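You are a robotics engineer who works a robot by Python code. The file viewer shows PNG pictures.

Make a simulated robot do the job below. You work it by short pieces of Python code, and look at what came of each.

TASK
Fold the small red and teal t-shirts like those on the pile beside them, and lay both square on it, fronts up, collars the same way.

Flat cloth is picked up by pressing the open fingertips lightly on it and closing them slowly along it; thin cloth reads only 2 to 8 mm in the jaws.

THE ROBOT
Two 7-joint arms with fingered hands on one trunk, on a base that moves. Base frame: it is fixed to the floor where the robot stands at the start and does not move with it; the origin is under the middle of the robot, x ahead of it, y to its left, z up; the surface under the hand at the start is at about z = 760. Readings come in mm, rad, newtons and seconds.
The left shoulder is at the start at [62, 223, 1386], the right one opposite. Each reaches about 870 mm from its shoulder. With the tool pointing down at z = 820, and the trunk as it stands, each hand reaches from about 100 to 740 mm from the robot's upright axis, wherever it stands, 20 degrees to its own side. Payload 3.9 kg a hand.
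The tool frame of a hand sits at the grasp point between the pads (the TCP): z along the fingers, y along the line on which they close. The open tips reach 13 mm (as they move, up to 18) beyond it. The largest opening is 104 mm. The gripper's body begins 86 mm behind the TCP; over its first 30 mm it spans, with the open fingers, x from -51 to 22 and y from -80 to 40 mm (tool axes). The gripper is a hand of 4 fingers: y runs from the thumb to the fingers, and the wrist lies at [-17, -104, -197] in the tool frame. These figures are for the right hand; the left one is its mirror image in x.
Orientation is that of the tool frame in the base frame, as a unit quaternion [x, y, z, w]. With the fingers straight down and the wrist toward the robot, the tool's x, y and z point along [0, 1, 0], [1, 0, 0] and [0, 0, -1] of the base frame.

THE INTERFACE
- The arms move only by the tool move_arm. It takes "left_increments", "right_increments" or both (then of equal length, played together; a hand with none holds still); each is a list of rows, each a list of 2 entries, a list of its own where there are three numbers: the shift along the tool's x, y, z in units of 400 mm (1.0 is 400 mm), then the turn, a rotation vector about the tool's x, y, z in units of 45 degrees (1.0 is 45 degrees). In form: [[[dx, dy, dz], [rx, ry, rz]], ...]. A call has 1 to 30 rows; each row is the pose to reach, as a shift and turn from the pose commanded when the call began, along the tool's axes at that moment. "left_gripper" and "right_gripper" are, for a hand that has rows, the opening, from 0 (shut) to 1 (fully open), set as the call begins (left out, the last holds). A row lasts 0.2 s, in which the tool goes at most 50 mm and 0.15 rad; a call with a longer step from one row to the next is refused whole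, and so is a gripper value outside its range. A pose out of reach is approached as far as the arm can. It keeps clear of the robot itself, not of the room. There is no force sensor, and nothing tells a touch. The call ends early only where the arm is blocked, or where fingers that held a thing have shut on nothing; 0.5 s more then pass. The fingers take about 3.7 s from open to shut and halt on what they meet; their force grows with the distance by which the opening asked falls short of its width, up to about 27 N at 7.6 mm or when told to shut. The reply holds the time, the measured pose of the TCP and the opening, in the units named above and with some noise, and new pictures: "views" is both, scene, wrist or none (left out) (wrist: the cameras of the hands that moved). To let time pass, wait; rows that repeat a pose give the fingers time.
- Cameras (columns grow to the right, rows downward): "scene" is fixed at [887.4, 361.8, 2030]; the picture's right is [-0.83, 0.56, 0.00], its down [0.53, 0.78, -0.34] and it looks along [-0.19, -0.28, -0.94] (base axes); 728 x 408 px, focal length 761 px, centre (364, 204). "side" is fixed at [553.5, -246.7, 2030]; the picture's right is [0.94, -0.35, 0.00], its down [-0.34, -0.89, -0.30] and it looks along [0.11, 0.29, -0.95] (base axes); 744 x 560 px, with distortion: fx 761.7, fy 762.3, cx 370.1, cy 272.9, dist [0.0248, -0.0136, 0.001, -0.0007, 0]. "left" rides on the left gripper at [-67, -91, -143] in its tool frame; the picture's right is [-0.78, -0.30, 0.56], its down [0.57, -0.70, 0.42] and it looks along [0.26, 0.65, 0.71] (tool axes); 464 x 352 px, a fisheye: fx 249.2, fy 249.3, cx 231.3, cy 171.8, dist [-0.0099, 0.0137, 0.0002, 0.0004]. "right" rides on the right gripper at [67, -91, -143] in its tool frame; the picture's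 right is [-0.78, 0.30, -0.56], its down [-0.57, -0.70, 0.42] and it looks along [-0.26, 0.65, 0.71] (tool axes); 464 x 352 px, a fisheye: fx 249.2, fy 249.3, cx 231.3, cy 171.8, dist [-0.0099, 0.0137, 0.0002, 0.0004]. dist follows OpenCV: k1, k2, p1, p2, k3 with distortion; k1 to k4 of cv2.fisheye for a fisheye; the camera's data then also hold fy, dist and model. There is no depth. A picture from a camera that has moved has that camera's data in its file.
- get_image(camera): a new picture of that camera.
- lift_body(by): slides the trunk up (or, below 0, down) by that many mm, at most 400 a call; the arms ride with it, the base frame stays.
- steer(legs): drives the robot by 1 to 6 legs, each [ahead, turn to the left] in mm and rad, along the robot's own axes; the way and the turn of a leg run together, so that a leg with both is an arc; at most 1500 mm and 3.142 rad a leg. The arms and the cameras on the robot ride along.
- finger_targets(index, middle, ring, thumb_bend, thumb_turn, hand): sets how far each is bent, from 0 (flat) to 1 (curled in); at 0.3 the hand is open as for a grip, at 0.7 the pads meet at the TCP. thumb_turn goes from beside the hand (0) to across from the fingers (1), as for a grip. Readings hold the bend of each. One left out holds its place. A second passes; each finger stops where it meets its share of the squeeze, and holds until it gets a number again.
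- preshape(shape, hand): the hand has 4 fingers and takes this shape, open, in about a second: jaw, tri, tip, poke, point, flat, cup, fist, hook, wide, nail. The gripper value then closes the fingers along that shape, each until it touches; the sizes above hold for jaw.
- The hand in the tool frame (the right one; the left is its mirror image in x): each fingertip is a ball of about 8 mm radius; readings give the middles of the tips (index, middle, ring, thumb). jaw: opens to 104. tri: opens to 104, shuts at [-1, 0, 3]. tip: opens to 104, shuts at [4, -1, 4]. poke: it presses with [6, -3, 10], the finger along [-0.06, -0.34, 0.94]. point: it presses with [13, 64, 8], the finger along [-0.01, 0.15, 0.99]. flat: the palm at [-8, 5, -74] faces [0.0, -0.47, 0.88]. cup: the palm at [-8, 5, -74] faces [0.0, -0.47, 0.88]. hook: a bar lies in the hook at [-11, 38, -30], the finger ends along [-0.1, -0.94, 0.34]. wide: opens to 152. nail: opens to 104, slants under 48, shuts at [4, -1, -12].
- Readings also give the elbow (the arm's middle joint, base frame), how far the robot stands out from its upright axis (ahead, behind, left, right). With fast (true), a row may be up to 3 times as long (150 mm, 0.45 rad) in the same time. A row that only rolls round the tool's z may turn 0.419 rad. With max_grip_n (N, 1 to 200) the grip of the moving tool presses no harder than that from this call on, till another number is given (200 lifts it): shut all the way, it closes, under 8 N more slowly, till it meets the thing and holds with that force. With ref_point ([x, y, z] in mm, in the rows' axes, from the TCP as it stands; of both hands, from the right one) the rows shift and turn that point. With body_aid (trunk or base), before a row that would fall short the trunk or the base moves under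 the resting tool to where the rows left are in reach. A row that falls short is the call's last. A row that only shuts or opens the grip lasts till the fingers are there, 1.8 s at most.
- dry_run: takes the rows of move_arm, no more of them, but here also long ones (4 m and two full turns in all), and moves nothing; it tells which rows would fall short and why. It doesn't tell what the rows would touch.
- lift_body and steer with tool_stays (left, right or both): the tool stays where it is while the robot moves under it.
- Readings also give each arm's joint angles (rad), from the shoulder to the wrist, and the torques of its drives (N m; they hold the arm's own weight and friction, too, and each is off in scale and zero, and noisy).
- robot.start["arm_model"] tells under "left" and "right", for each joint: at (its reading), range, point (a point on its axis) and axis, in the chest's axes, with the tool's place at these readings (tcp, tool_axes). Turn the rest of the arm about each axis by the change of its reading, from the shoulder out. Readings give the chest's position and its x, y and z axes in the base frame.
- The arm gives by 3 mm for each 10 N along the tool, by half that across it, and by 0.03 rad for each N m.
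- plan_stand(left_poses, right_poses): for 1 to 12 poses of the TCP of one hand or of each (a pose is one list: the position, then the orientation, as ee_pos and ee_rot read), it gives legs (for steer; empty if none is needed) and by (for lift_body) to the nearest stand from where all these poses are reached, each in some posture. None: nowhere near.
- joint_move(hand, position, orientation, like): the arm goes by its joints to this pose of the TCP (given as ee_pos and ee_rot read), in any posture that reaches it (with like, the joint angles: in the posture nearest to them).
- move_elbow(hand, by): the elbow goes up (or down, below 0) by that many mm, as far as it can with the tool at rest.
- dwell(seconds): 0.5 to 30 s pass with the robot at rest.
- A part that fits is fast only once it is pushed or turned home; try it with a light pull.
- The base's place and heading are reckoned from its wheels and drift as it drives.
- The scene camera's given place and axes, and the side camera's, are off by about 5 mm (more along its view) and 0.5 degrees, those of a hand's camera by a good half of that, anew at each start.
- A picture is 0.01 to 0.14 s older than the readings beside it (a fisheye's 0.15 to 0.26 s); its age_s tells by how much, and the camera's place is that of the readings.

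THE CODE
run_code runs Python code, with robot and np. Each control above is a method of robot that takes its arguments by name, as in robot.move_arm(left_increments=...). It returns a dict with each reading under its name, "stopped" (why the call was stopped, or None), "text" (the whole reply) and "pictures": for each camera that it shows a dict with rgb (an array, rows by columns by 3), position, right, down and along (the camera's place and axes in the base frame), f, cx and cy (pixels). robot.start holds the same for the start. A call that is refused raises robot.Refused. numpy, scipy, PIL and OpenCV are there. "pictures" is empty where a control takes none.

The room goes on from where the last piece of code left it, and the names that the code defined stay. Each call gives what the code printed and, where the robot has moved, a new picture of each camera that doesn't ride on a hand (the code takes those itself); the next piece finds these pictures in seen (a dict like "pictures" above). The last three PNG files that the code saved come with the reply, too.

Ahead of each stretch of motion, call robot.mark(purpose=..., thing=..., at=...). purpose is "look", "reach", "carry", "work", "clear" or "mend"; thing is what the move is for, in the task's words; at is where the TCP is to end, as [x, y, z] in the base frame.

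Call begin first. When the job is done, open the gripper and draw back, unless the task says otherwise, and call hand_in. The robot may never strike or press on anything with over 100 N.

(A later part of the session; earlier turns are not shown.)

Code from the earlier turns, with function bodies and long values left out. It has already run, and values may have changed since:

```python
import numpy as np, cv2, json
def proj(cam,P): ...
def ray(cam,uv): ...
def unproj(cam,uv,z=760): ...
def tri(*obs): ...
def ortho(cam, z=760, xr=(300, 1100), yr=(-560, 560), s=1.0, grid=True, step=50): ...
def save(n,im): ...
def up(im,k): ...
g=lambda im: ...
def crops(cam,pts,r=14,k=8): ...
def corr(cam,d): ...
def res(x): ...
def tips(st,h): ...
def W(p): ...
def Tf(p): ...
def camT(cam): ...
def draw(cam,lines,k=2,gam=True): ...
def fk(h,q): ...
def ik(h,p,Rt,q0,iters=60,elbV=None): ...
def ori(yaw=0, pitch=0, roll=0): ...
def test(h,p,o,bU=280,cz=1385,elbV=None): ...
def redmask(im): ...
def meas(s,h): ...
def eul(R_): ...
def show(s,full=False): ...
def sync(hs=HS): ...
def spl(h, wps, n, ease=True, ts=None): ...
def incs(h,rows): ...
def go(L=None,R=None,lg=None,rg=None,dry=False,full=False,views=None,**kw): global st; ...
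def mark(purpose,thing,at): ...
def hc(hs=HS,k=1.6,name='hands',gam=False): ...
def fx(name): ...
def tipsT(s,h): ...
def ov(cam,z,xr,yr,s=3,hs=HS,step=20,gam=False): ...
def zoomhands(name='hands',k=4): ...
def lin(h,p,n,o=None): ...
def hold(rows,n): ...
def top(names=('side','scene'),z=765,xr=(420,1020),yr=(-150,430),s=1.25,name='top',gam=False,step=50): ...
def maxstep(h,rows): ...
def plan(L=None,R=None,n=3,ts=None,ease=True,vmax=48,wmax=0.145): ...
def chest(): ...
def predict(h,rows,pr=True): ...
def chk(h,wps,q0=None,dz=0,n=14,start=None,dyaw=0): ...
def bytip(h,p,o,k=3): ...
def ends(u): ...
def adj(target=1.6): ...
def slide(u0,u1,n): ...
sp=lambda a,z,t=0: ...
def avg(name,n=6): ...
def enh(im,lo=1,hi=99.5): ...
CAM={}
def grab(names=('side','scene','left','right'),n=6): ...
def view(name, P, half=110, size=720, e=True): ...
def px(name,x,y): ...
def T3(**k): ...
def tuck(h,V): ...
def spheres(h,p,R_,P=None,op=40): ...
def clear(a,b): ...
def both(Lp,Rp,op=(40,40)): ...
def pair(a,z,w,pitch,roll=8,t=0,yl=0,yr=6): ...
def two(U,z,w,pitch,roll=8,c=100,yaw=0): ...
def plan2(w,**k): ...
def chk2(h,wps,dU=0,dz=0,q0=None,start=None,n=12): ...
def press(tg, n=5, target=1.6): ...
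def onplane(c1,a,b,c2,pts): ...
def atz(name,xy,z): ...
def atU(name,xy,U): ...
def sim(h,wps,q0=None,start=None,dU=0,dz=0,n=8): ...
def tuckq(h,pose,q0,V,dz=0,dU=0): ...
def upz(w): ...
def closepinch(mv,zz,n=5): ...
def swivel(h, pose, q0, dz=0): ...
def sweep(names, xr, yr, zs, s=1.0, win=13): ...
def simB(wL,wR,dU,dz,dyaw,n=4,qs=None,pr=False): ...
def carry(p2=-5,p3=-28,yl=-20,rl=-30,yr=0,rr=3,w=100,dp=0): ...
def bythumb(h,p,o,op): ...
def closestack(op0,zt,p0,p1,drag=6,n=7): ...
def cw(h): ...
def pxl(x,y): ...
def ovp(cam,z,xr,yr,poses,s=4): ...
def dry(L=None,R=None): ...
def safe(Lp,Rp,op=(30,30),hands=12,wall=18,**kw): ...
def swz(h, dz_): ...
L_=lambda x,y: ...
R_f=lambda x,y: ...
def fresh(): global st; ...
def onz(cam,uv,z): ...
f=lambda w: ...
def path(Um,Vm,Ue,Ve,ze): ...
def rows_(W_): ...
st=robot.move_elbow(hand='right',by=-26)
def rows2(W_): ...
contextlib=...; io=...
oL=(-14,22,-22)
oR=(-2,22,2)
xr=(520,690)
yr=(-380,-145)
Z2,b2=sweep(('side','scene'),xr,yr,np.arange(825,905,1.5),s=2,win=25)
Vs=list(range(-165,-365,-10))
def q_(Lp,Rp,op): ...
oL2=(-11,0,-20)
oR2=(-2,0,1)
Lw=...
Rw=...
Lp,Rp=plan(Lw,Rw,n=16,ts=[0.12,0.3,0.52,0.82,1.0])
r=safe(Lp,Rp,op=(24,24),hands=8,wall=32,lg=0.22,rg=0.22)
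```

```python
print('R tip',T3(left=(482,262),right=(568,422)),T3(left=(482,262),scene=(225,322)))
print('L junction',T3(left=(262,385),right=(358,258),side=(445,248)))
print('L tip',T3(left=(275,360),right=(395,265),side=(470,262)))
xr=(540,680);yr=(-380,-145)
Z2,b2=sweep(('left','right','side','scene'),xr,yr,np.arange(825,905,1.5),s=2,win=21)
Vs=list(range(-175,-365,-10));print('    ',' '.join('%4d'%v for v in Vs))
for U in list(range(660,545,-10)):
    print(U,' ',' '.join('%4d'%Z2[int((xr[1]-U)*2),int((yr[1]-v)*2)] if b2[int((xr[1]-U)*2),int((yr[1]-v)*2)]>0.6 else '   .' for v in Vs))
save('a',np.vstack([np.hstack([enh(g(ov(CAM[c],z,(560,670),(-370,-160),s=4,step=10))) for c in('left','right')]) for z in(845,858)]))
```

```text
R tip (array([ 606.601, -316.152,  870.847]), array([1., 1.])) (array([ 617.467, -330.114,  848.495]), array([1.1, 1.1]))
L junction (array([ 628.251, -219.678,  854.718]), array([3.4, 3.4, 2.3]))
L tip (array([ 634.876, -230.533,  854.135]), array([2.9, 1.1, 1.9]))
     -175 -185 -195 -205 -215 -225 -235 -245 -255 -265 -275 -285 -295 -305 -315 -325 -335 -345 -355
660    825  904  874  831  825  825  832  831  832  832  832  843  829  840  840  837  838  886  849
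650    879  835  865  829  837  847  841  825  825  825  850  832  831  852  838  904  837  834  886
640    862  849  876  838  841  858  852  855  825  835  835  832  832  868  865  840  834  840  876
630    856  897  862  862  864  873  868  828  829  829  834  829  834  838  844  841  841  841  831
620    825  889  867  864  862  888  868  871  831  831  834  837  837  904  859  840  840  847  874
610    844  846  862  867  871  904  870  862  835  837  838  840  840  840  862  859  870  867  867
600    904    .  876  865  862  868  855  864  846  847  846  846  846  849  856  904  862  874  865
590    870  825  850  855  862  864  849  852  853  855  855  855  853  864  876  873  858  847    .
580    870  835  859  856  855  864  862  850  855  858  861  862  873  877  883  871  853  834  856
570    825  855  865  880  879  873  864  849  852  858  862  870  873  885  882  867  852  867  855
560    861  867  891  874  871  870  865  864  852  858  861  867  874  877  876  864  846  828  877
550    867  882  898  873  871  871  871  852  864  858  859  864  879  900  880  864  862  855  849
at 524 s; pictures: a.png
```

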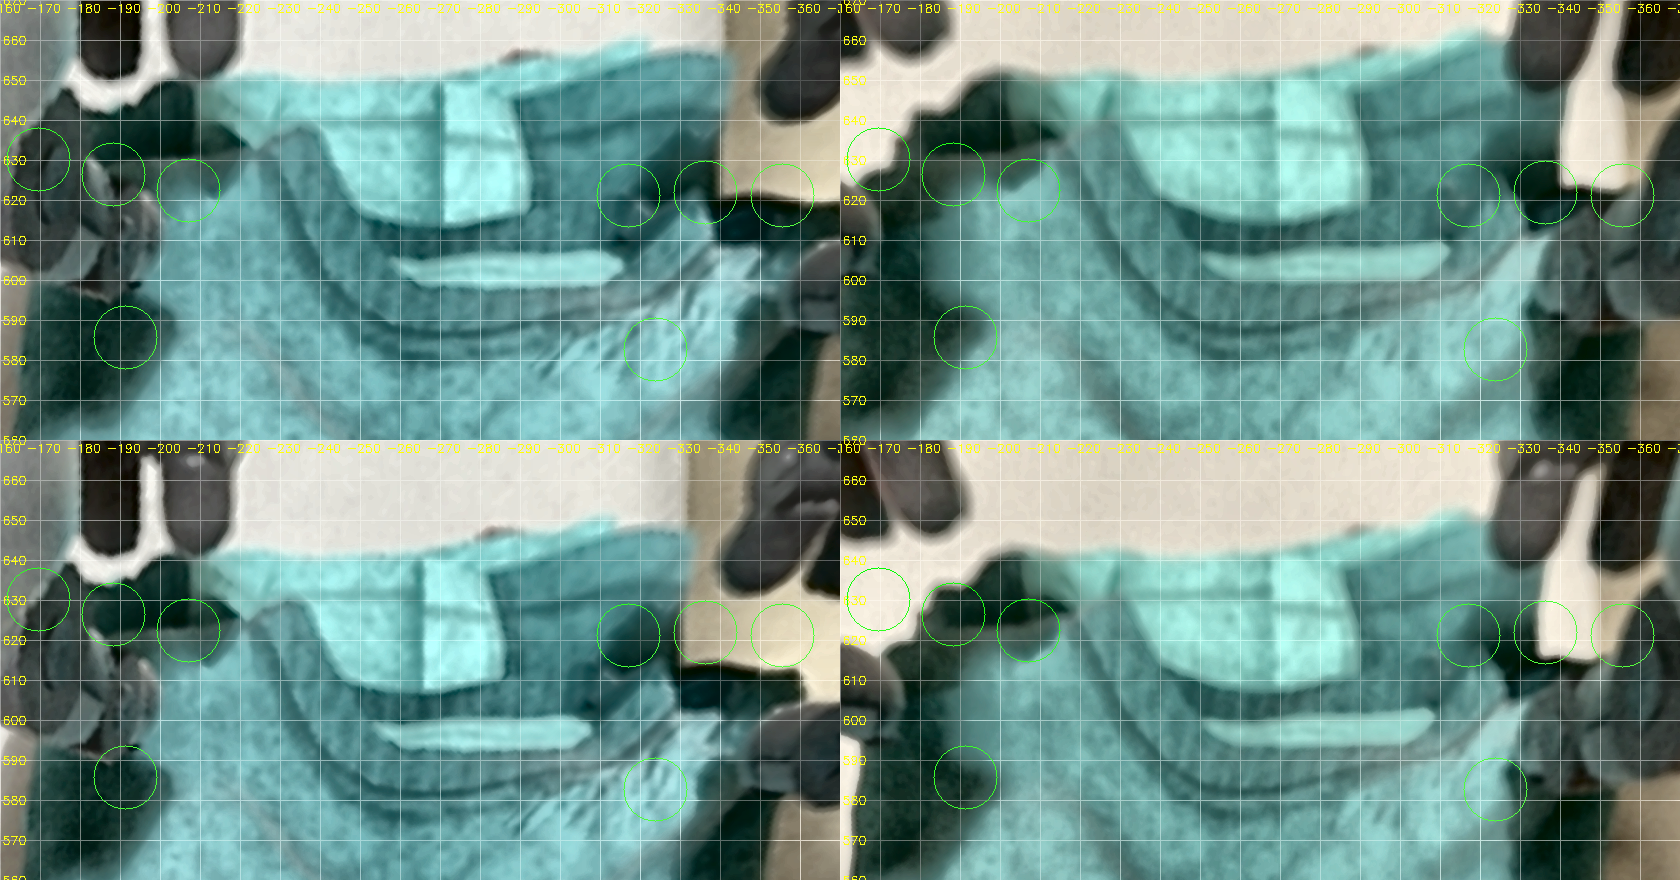

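```python
pL=np.array([616,-196,856.]);pR=np.array([607,-324,854.])
Lp,Rp=plan(f([((616,-196,878),oL2),(tuple(pL),oL2)]),f([((608,-324,878),oR2),(tuple(pR),oR2)]),n=5)
mark('mend','teal t-shirt',(620,-260,855))
r=safe(Lp,Rp,op=(24,24),hands=8,wall=32)
if r:
    Lp=[(pL+np.array([9,-1.5,0.])*min(i+1,4)/4,ori(*oL2)) for i in range(6)]
    Rp=[(pR+np.array([9,0,0.])*min(i+1,4)/4,ori(*oR2)) for i in range(6)]
    r=go(Lp,Rp,lg=0.0,rg=0.0,full=True)
    Lp,Rp=plan(f([((630,-196,869),(-11,-3,-20)),((648,-192,874),(-11,-8,-21))]),f([((624,-322,868),(-2,-3,1)),((650,-317,874),(-2,-8,1))]),n=6)
    mark('mend','teal t-shirt',(649,-255,874))
    r=safe(Lp,Rp,op=(5,5),hands=8,wall=32)
    grab()
    P=(590,-260,850)
    ims=[view(c,P,half=160,size=800) for c in('side','scene','left','right')]
    save('a',np.hstack(ims[:2]));save('b',np.hstack(ims[2:]))
    save('c',np.hstack([enh(ortho(CAM[c],z=850,xr=(430,720),yr=(-400,-120),s=3)) for c in('side','scene')]))
```

```text
left 5 rows; max err 0.0 0.00 outer elbow [ 324.  195. 1070.] outer wrist [ 518.  -93. 1070.] end q [ 0.26  0.19 -0.81  1.43 -0.12 -0.87  1.24]
right 5 rows; max err 0.0 0.00 outer elbow [ 145. -347. 1080.] outer wrist [ 503. -341. 1066.] end q [ 0.23  0.33 -0.51  1.5   0.23 -0.91  0.31]
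hands 17 (row 1) left wall 194 right wall 42 lowest body z 861
DRY: every row is in reach
t 525.8 stopped None chest z 1343.5
left [ 615.7 -195.6  855.9] [-11.2  -0.1 -20.2] d [-0.3  0.4 -0.1] open 24.1 elb [ 326.  185. 1071.] bend [0.62, 0.62, 0.61, 0.61, 1.0]
right [ 606.9 -325.9  853.7] [-2.   0.2  1. ] d [-0.1 -1.9 -0.3] open 21.5 elb [ 153. -340. 1079.] bend [0.61, 0.61, 0.61, 0.62, 1.0]
t 527.5 stopped None chest z 1343.3
left [ 624.8 -197.   856.1] [-11.2  -0.2 -20.1] d [-0.2  0.5  0.1] open 0.0 elb [ 340.  186. 1076.] bend [0.7, 0.71, 0.72, 0.7, 1.0]
   tips [[-6.9, 4.0, 4.2], [11.2, 1.9, 4.8], [29.4, -1.1, 0.2], [0.4, -7.2, 4.2]] tq [11.7, -2.57, 3.52, 7.74, -1.16, 0.63, 0.02] q [0.307, 0.218, -0.833, 1.412, -0.08, -0.857, 1.265]
right [ 615.6 -325.6  853.8] [-2.   0.2  1. ] d [-0.4 -1.6 -0.2] open 0.0 elb [ 162. -339. 1080.] bend [0.7, 0.7, 0.72, 0.7, 1.0]
   tips [[8.0, 4.1, 4.5], [-10.5, 4.4, 5.1], [-29.0, 1.1, 0.1], [-1.6, -7.2, 3.7]] tq [9.36, 2.35, 6.07, 8.03, -1.12, 1.1, -0.02] q [0.251, 0.326, -0.506, 1.47, 0.239, -0.901, 0.304]
left 6 rows; max err 0.0 0.00 outer elbow [ 342.  186. 1076.] outer wrist [ 587.  -92. 1064.] end q [ 0.41  0.23 -0.77  1.4   0.19 -0.97  1.15]
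right 6 rows; max err 0.0 0.00 outer elbow [ 188. -341. 1089.] outer wrist [ 514. -340. 1055.] end q [ 0.46  0.28 -0.52  1.3   0.34 -1.08  0.29]
hands 13 (row 3) left wall 203 right wall 39 lowest body z 864
DRY: every row is in reach
t 529.5 stopped None chest z 1343.3
left [ 647.7 -191.3  874.1] [-10.9  -8.2 -20.9] d [-0.3  0.7  0.1] open 0.0 elb [ 370.  178. 1090.] bend [0.69, 0.71, 0.71, 0.7, 1.0]
right [ 649.4 -319.1  873.7] [-2.  -7.9  0.7] d [-0.6 -2.1 -0.3] open 0.0 elb [ 224. -336. 1103.] bend [0.71, 0.7, 0.72, 0.7, 1.0]
at 533 s; pictures: scene, side, a.png, b.png, c.png
```

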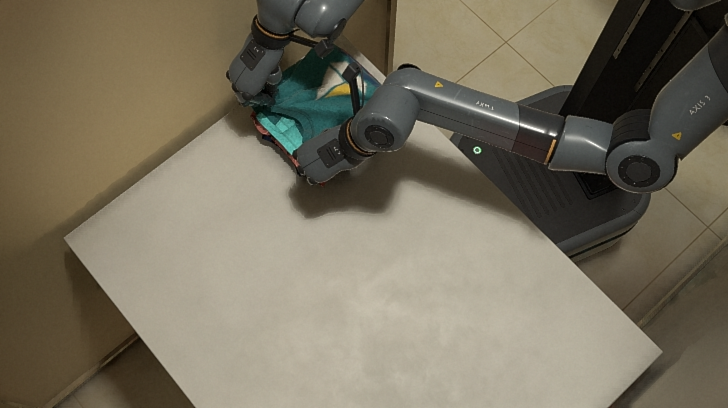

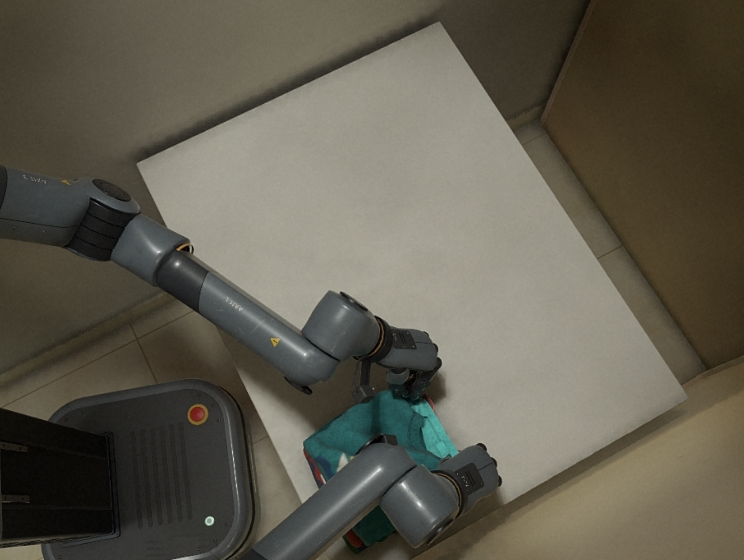

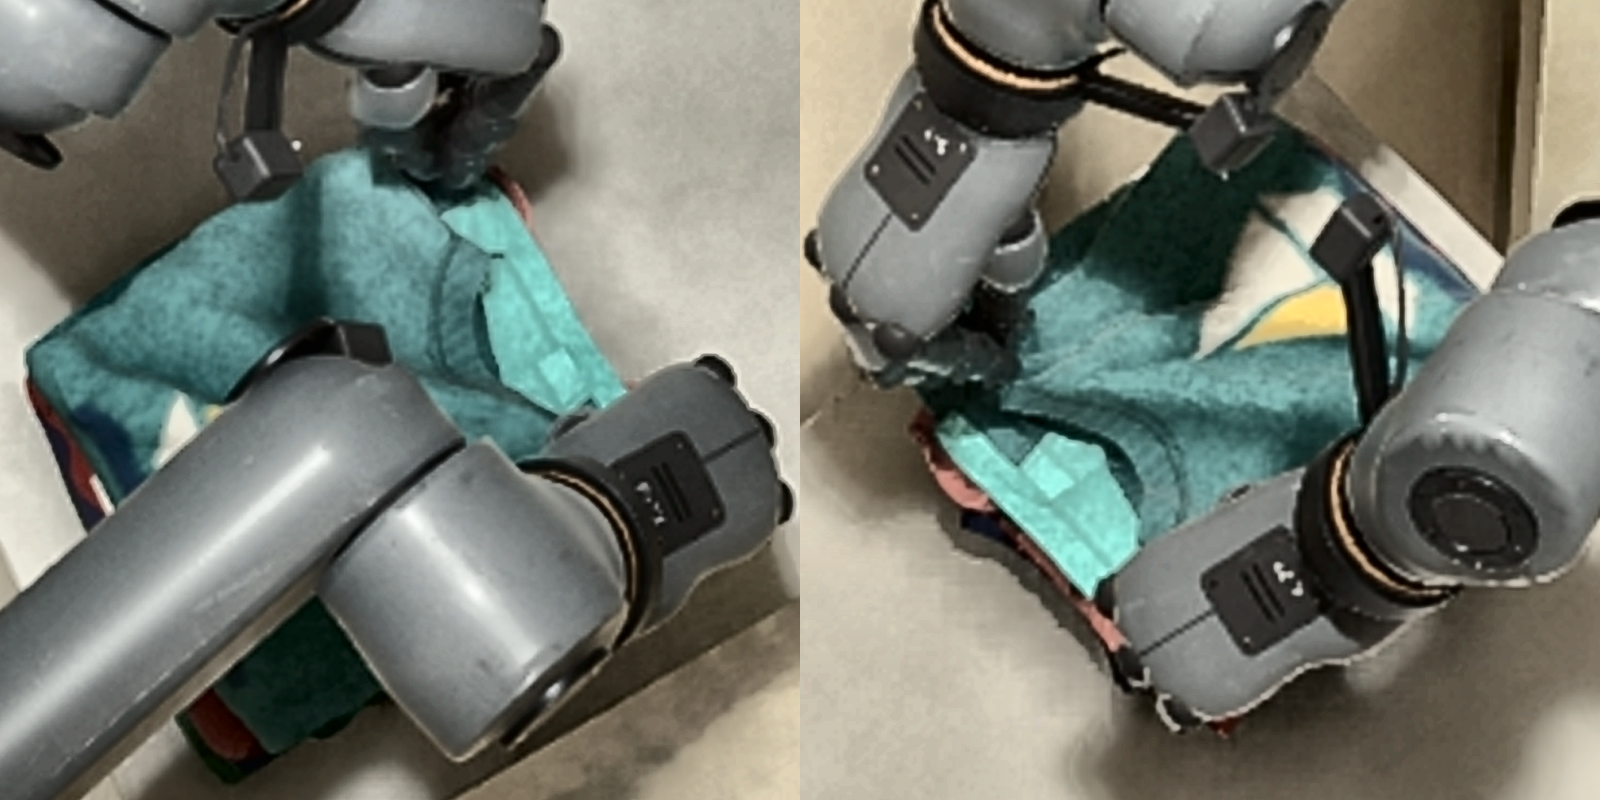

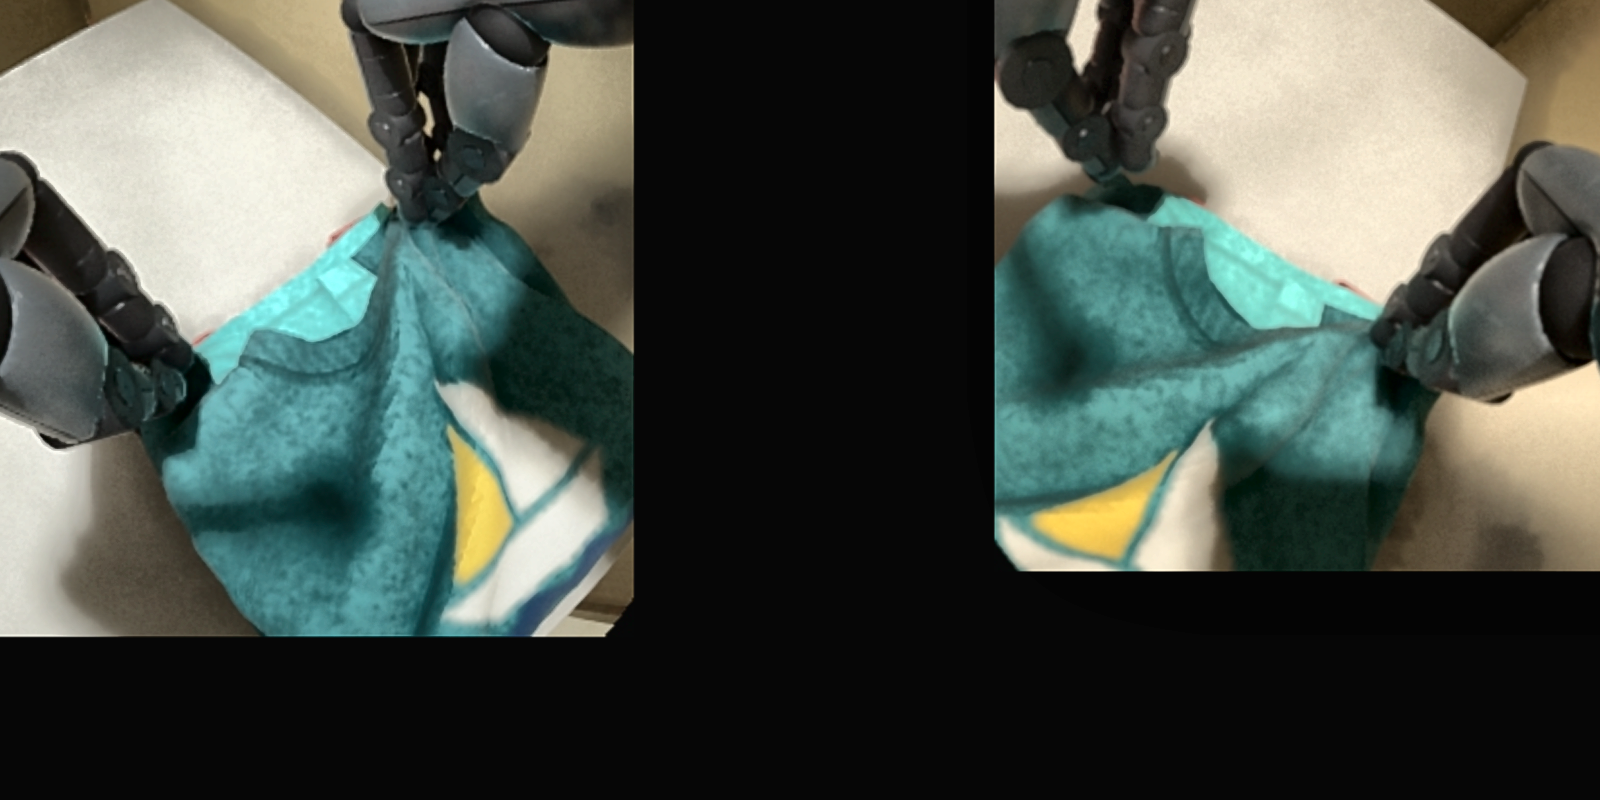

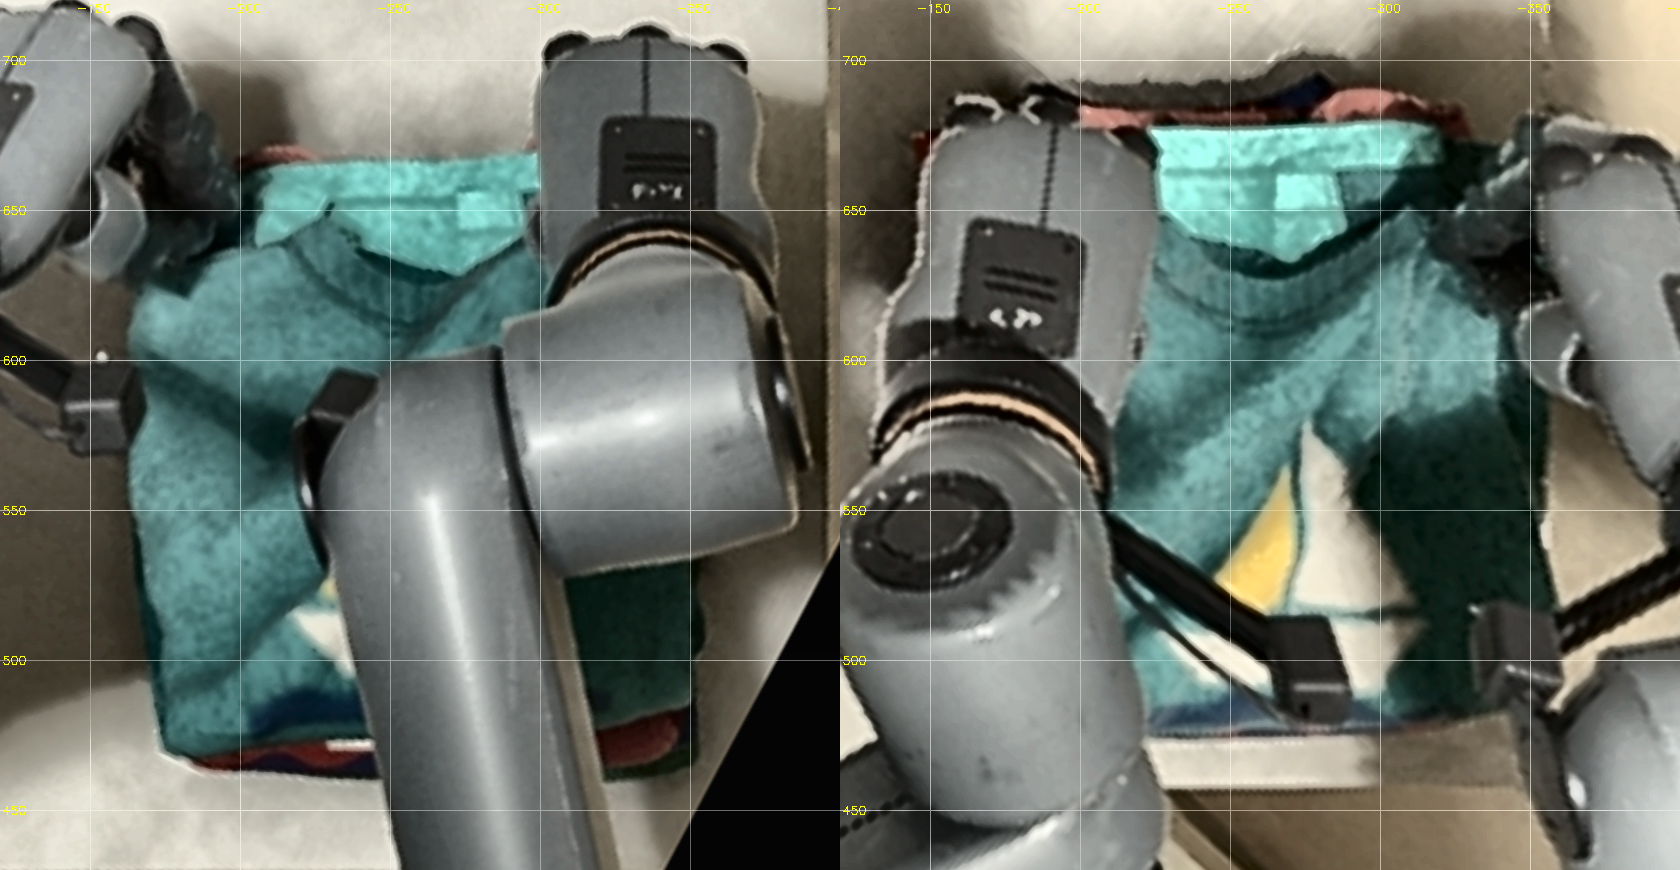

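```python
oL3=(-11,0,-18)
Lw=f([((634,-194,884),(-11,-5,-20)),((608,-199,880),oL3),((605,-200,856),oL3)])
Rw=f([((648,-318,870),(-2,-11,1)),((645,-318,864),(-2,-14,1)),((643,-318,860),(-2,-16,1))])
Lp,Rp=plan(Lw,Rw,n=8,ts=[0.25,0.62,1.0])
mark('mend','teal t-shirt',(605,-200,856))
r=safe(Lp,Rp,op=(5,5),hands=8,wall=32)
if r:
    Lw=f([((613,-200,856),oL3),((644,-198,856),oL3),((652,-196,868),oL3),((650,-185,915),(-12,4,-20))])
    Rw=f([((648,-318,860),(-2,-15,1)),((680,-317,862),(-2,-5,1)),((704,-316,864),(-2,2,1)),((708,-314,915),(-2,8,1))])
    Lp,Rp=plan(Lw,Rw,n=15,ts=[0.15,0.52,0.74,1.0])
    mark('work','teal t-shirt',(704,-316,864))
    r=safe(Lp,Rp,op=(5,32),hands=8,wall=32,rg=0.3)
grab()
P=(590,-260,850)
ims=[view(c,P,half=160,size=800) for c in('side','scene','left','right')]
save('a',np.hstack(ims[:2]));save('b',np.hstack(ims[2:]))
save('c',np.hstack([enh(ortho(CAM[c],z=850,xr=(430,720),yr=(-400,-120),s=3)) for c in('side','scene')]))
```

```text
left 8 rows; max err 0.0 0.00 outer elbow [ 335.  190. 1074.] outer wrist [ 583.  -93. 1067.] end q [ 0.28  0.21 -0.87  1.45 -0.14 -0.92  1.3 ]
right 8 rows; max err 0.0 0.00 outer elbow [ 226. -335. 1104.] outer wrist [ 596. -337. 1077.] end q [ 0.54  0.25 -0.53  1.17  0.41 -1.16  0.26]
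hands 14 (row 0) left wall 199 right wall 38 lowest body z 862
DRY: every row is in reach
t 534.7 stopped None chest z 1343.3
left [ 604.7 -199.3  855.9] [-10.9  -0.2 -17.9] d [-0.3  0.7 -0.1] open 0.0 elb [ 330.  185. 1072.] bend [0.71, 0.71, 0.72, 0.71, 1.0]
right [ 643.  -320.   859.5] [ -2.2 -16.    1. ] d [-0.  -2.  -0.5] open 0.0 elb [ 248. -331. 1115.] bend [0.71, 0.69, 0.72, 0.7, 1.0]
left 15 rows; max err 0.0 0.00 outer elbow [ 352.  204. 1082.] outer wrist [ 553.  -79. 1086.] end q [ 0.32  0.29 -0.79  1.57 -0.05 -0.93  1.2 ]
right 15 rows; max err 0.0 0.00 outer elbow [ 228. -331. 1103.] outer wrist [ 596. -337. 1077.] end q [ 0.47  0.26 -0.5   1.3   0.23 -0.83  0.34]
hands 25 (row 7) left wall 185 right wall 39 lowest body z 862
DRY: every row is in reach
t 538.4 stopped None chest z 1344.2
left [ 650.2 -184.4  915. ] [-11.7   3.8 -20.1] d [0.2 0.6 0. ] open 0.0 elb [ 355.  207. 1084.] bend [0.7, 0.71, 0.71, 0.71, 1.0]
right [ 707.9 -316.   914.6] [-2.1  8.   0.9] d [-0.1 -2.  -0.4] open 31.2 elb [ 228. -331. 1103.] bend [0.58, 0.58, 0.58, 0.58, 1.0]
at 538 s; pictures: scene, side, a.png, b.png, c.png
```

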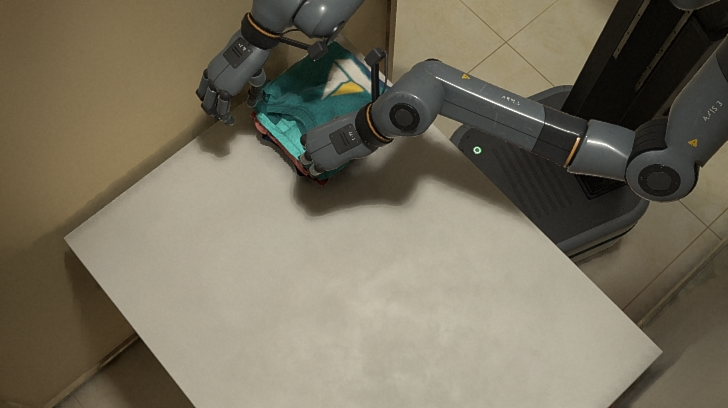

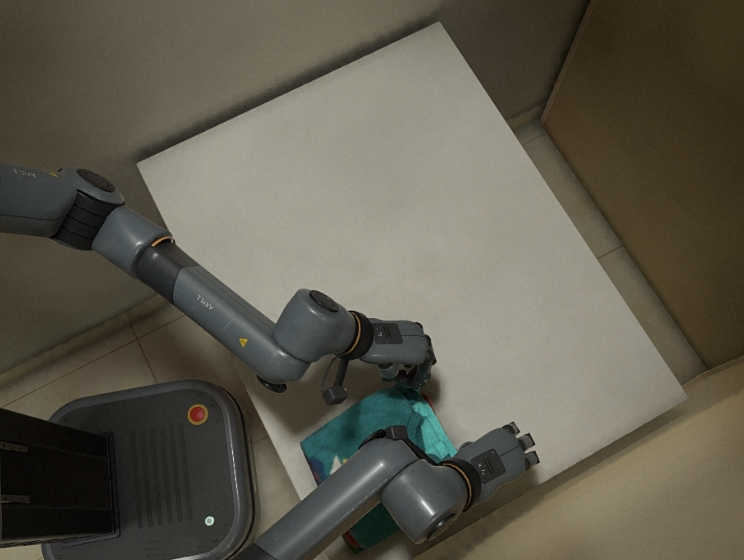

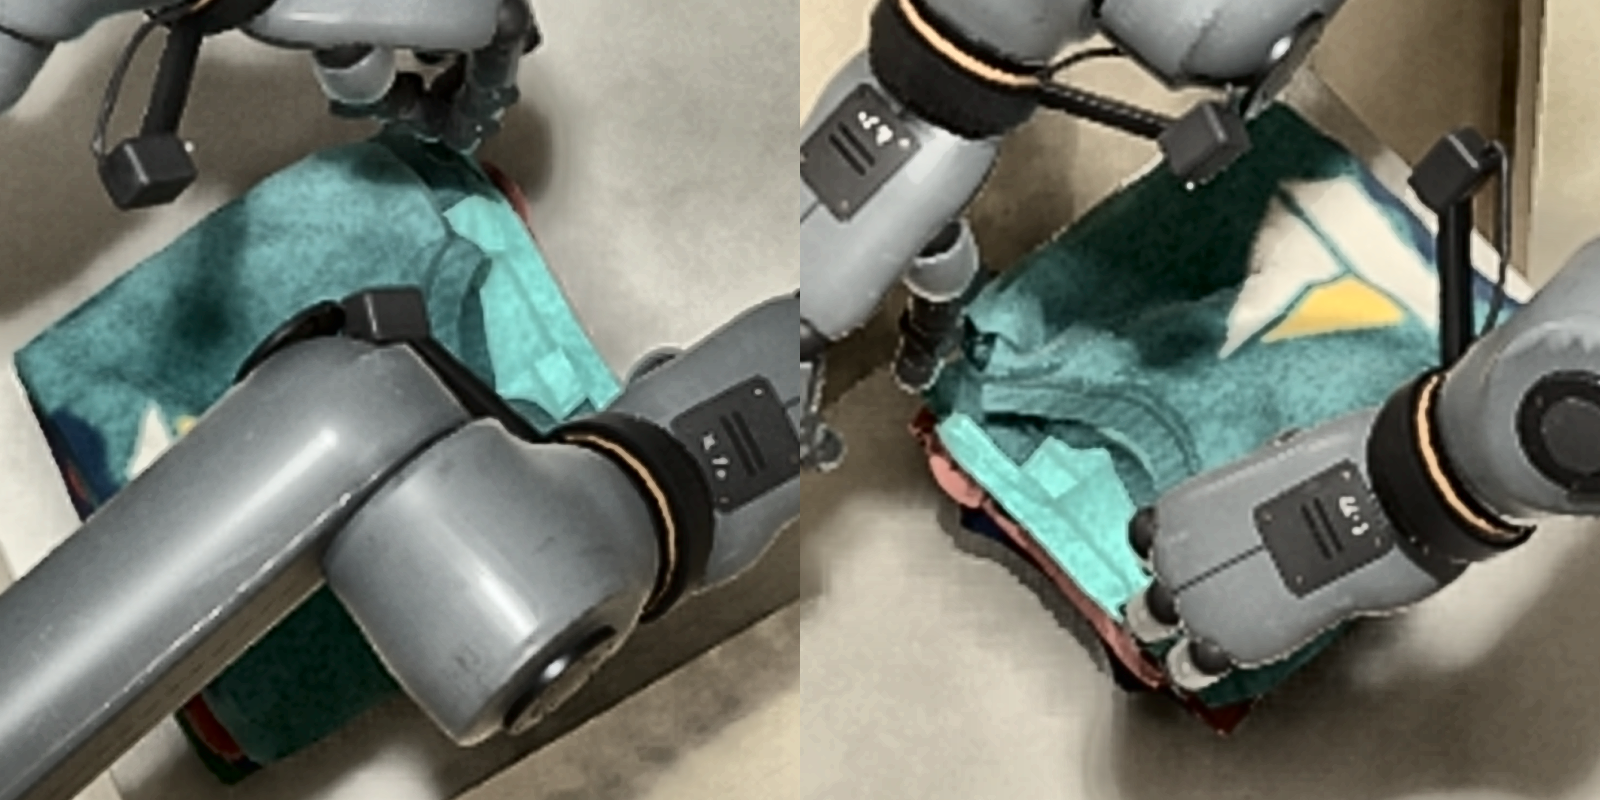

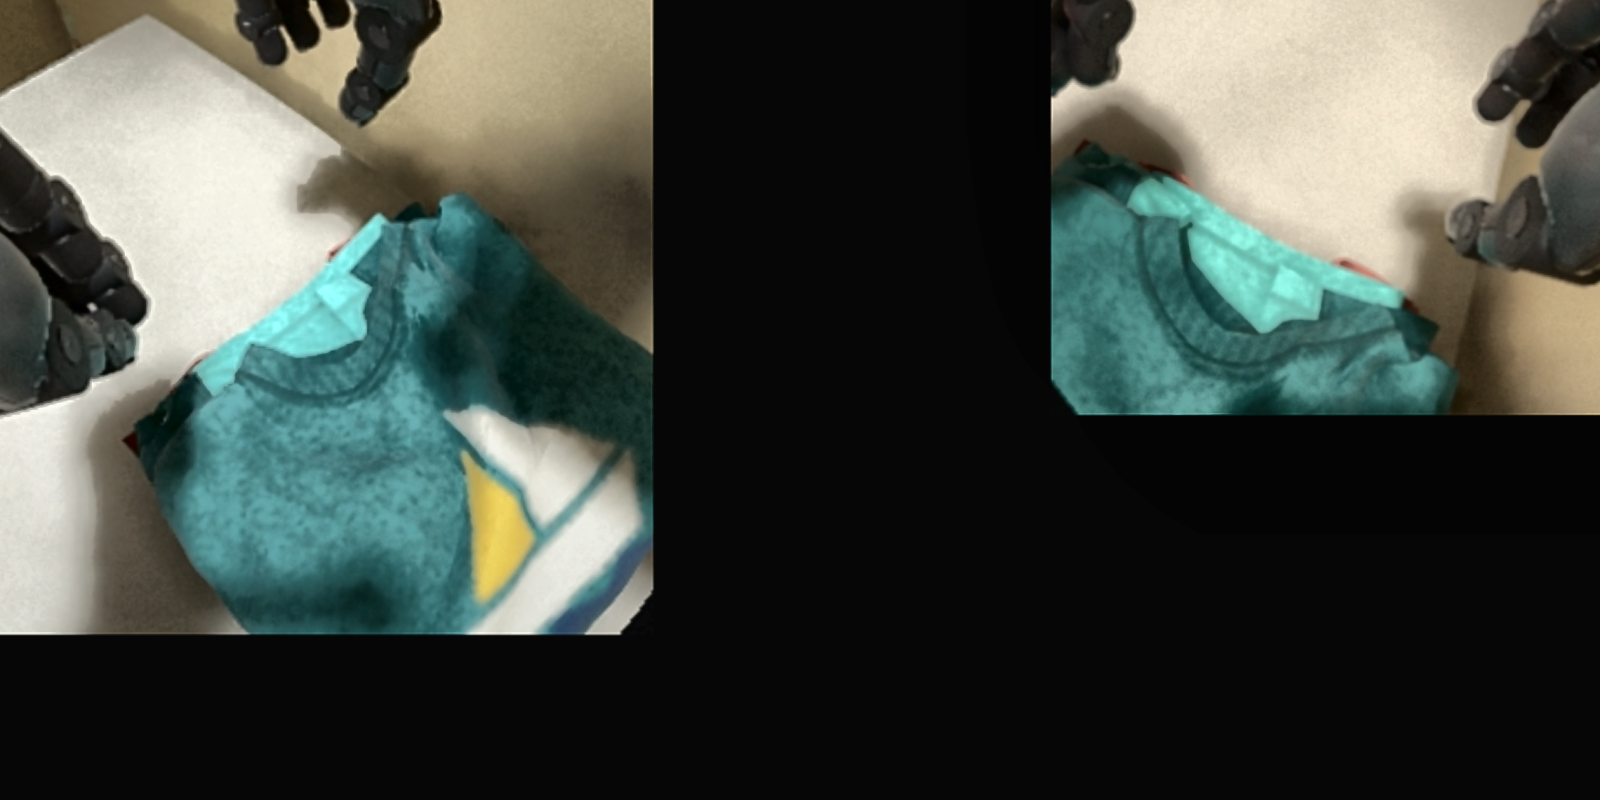

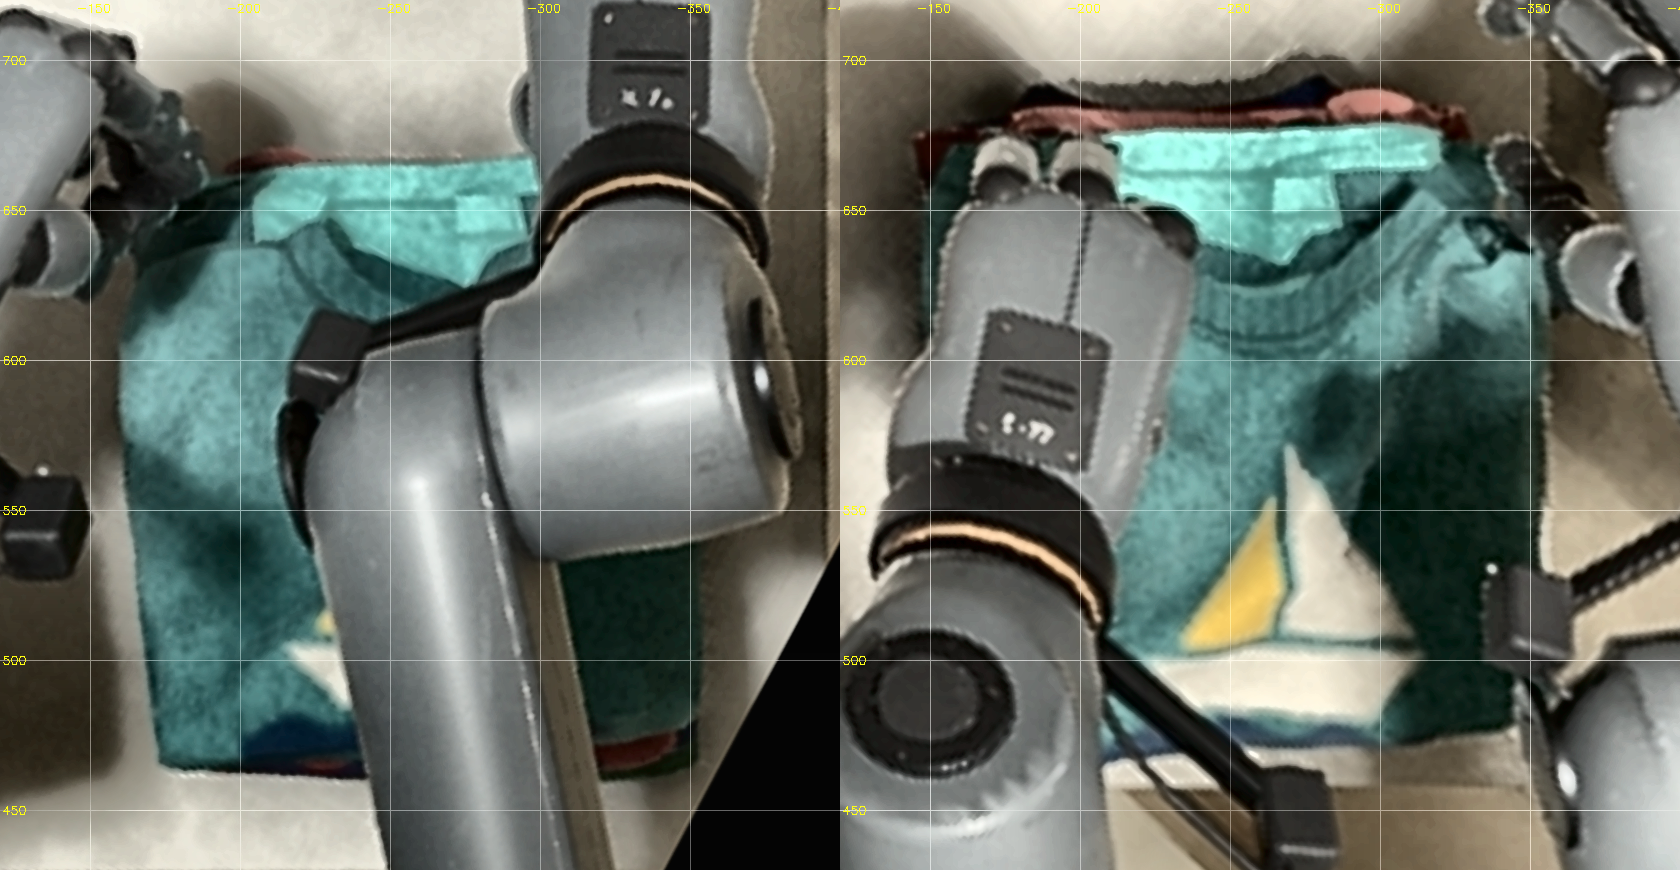

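```python
Rw=f([((660,-312,945),(-2,12,1)),((520,-305,965),(-3,20,0)),((375,-295,975),(-3,28,0))])
_,Rp=plan(None,Rw,n=13);print(len(Rp))
mark('clear','teal t-shirt',(375,-295,975))
r=safe(None,Rp,op=(5,32),hands=8,wall=32)
grab()
P=(570,-260,850)
ims=[view(c,P,half=160,size=800) for c in('side','scene','left','right')]
save('a',np.hstack(ims[:2]));save('b',np.hstack(ims[2:]))
save('c',np.hstack([enh(ortho(CAM[c],z=850,xr=(430,720),yr=(-400,-120),s=3)) for c in('side','scene')]))
```

```text
13
left 1 rows; max err 0.0 0.00 outer elbow [ 355.  206. 1084.] outer wrist [ 553.  -80. 1086.] end q [ 0.33  0.3  -0.8   1.57 -0.04 -0.93  1.22]
right 13 rows; max err 0.0 0.00 outer elbow [ 164. -339. 1081.] outer wrist [ 567. -329. 1099.] end q [-0.87  0.45 -0.4   2.38 -0.24 -0.29  0.34]
hands 18 (row 2) left wall 183 right wall 45 lowest body z 922
DRY: every row is in reach
t 541.4 stopped None chest z 1344.1
left [ 649.9 -184.8  915.1] [-11.8   3.6 -20.1] d [-0.1  0.2  0.1] open 0.0 elb [ 355.  206. 1084.] bend [0.7, 0.71, 0.71, 0.71, 1.0]
right [ 375.  -295.3  975.1] [-3.1 28.1 -0.3] d [ 0.  -0.3  0.1] open 31.0 elb [-147. -254. 1164.] bend [0.58, 0.58, 0.58, 0.58, 1.0]
at 541 s; pictures: scene, side, a.png, b.png, c.png
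```

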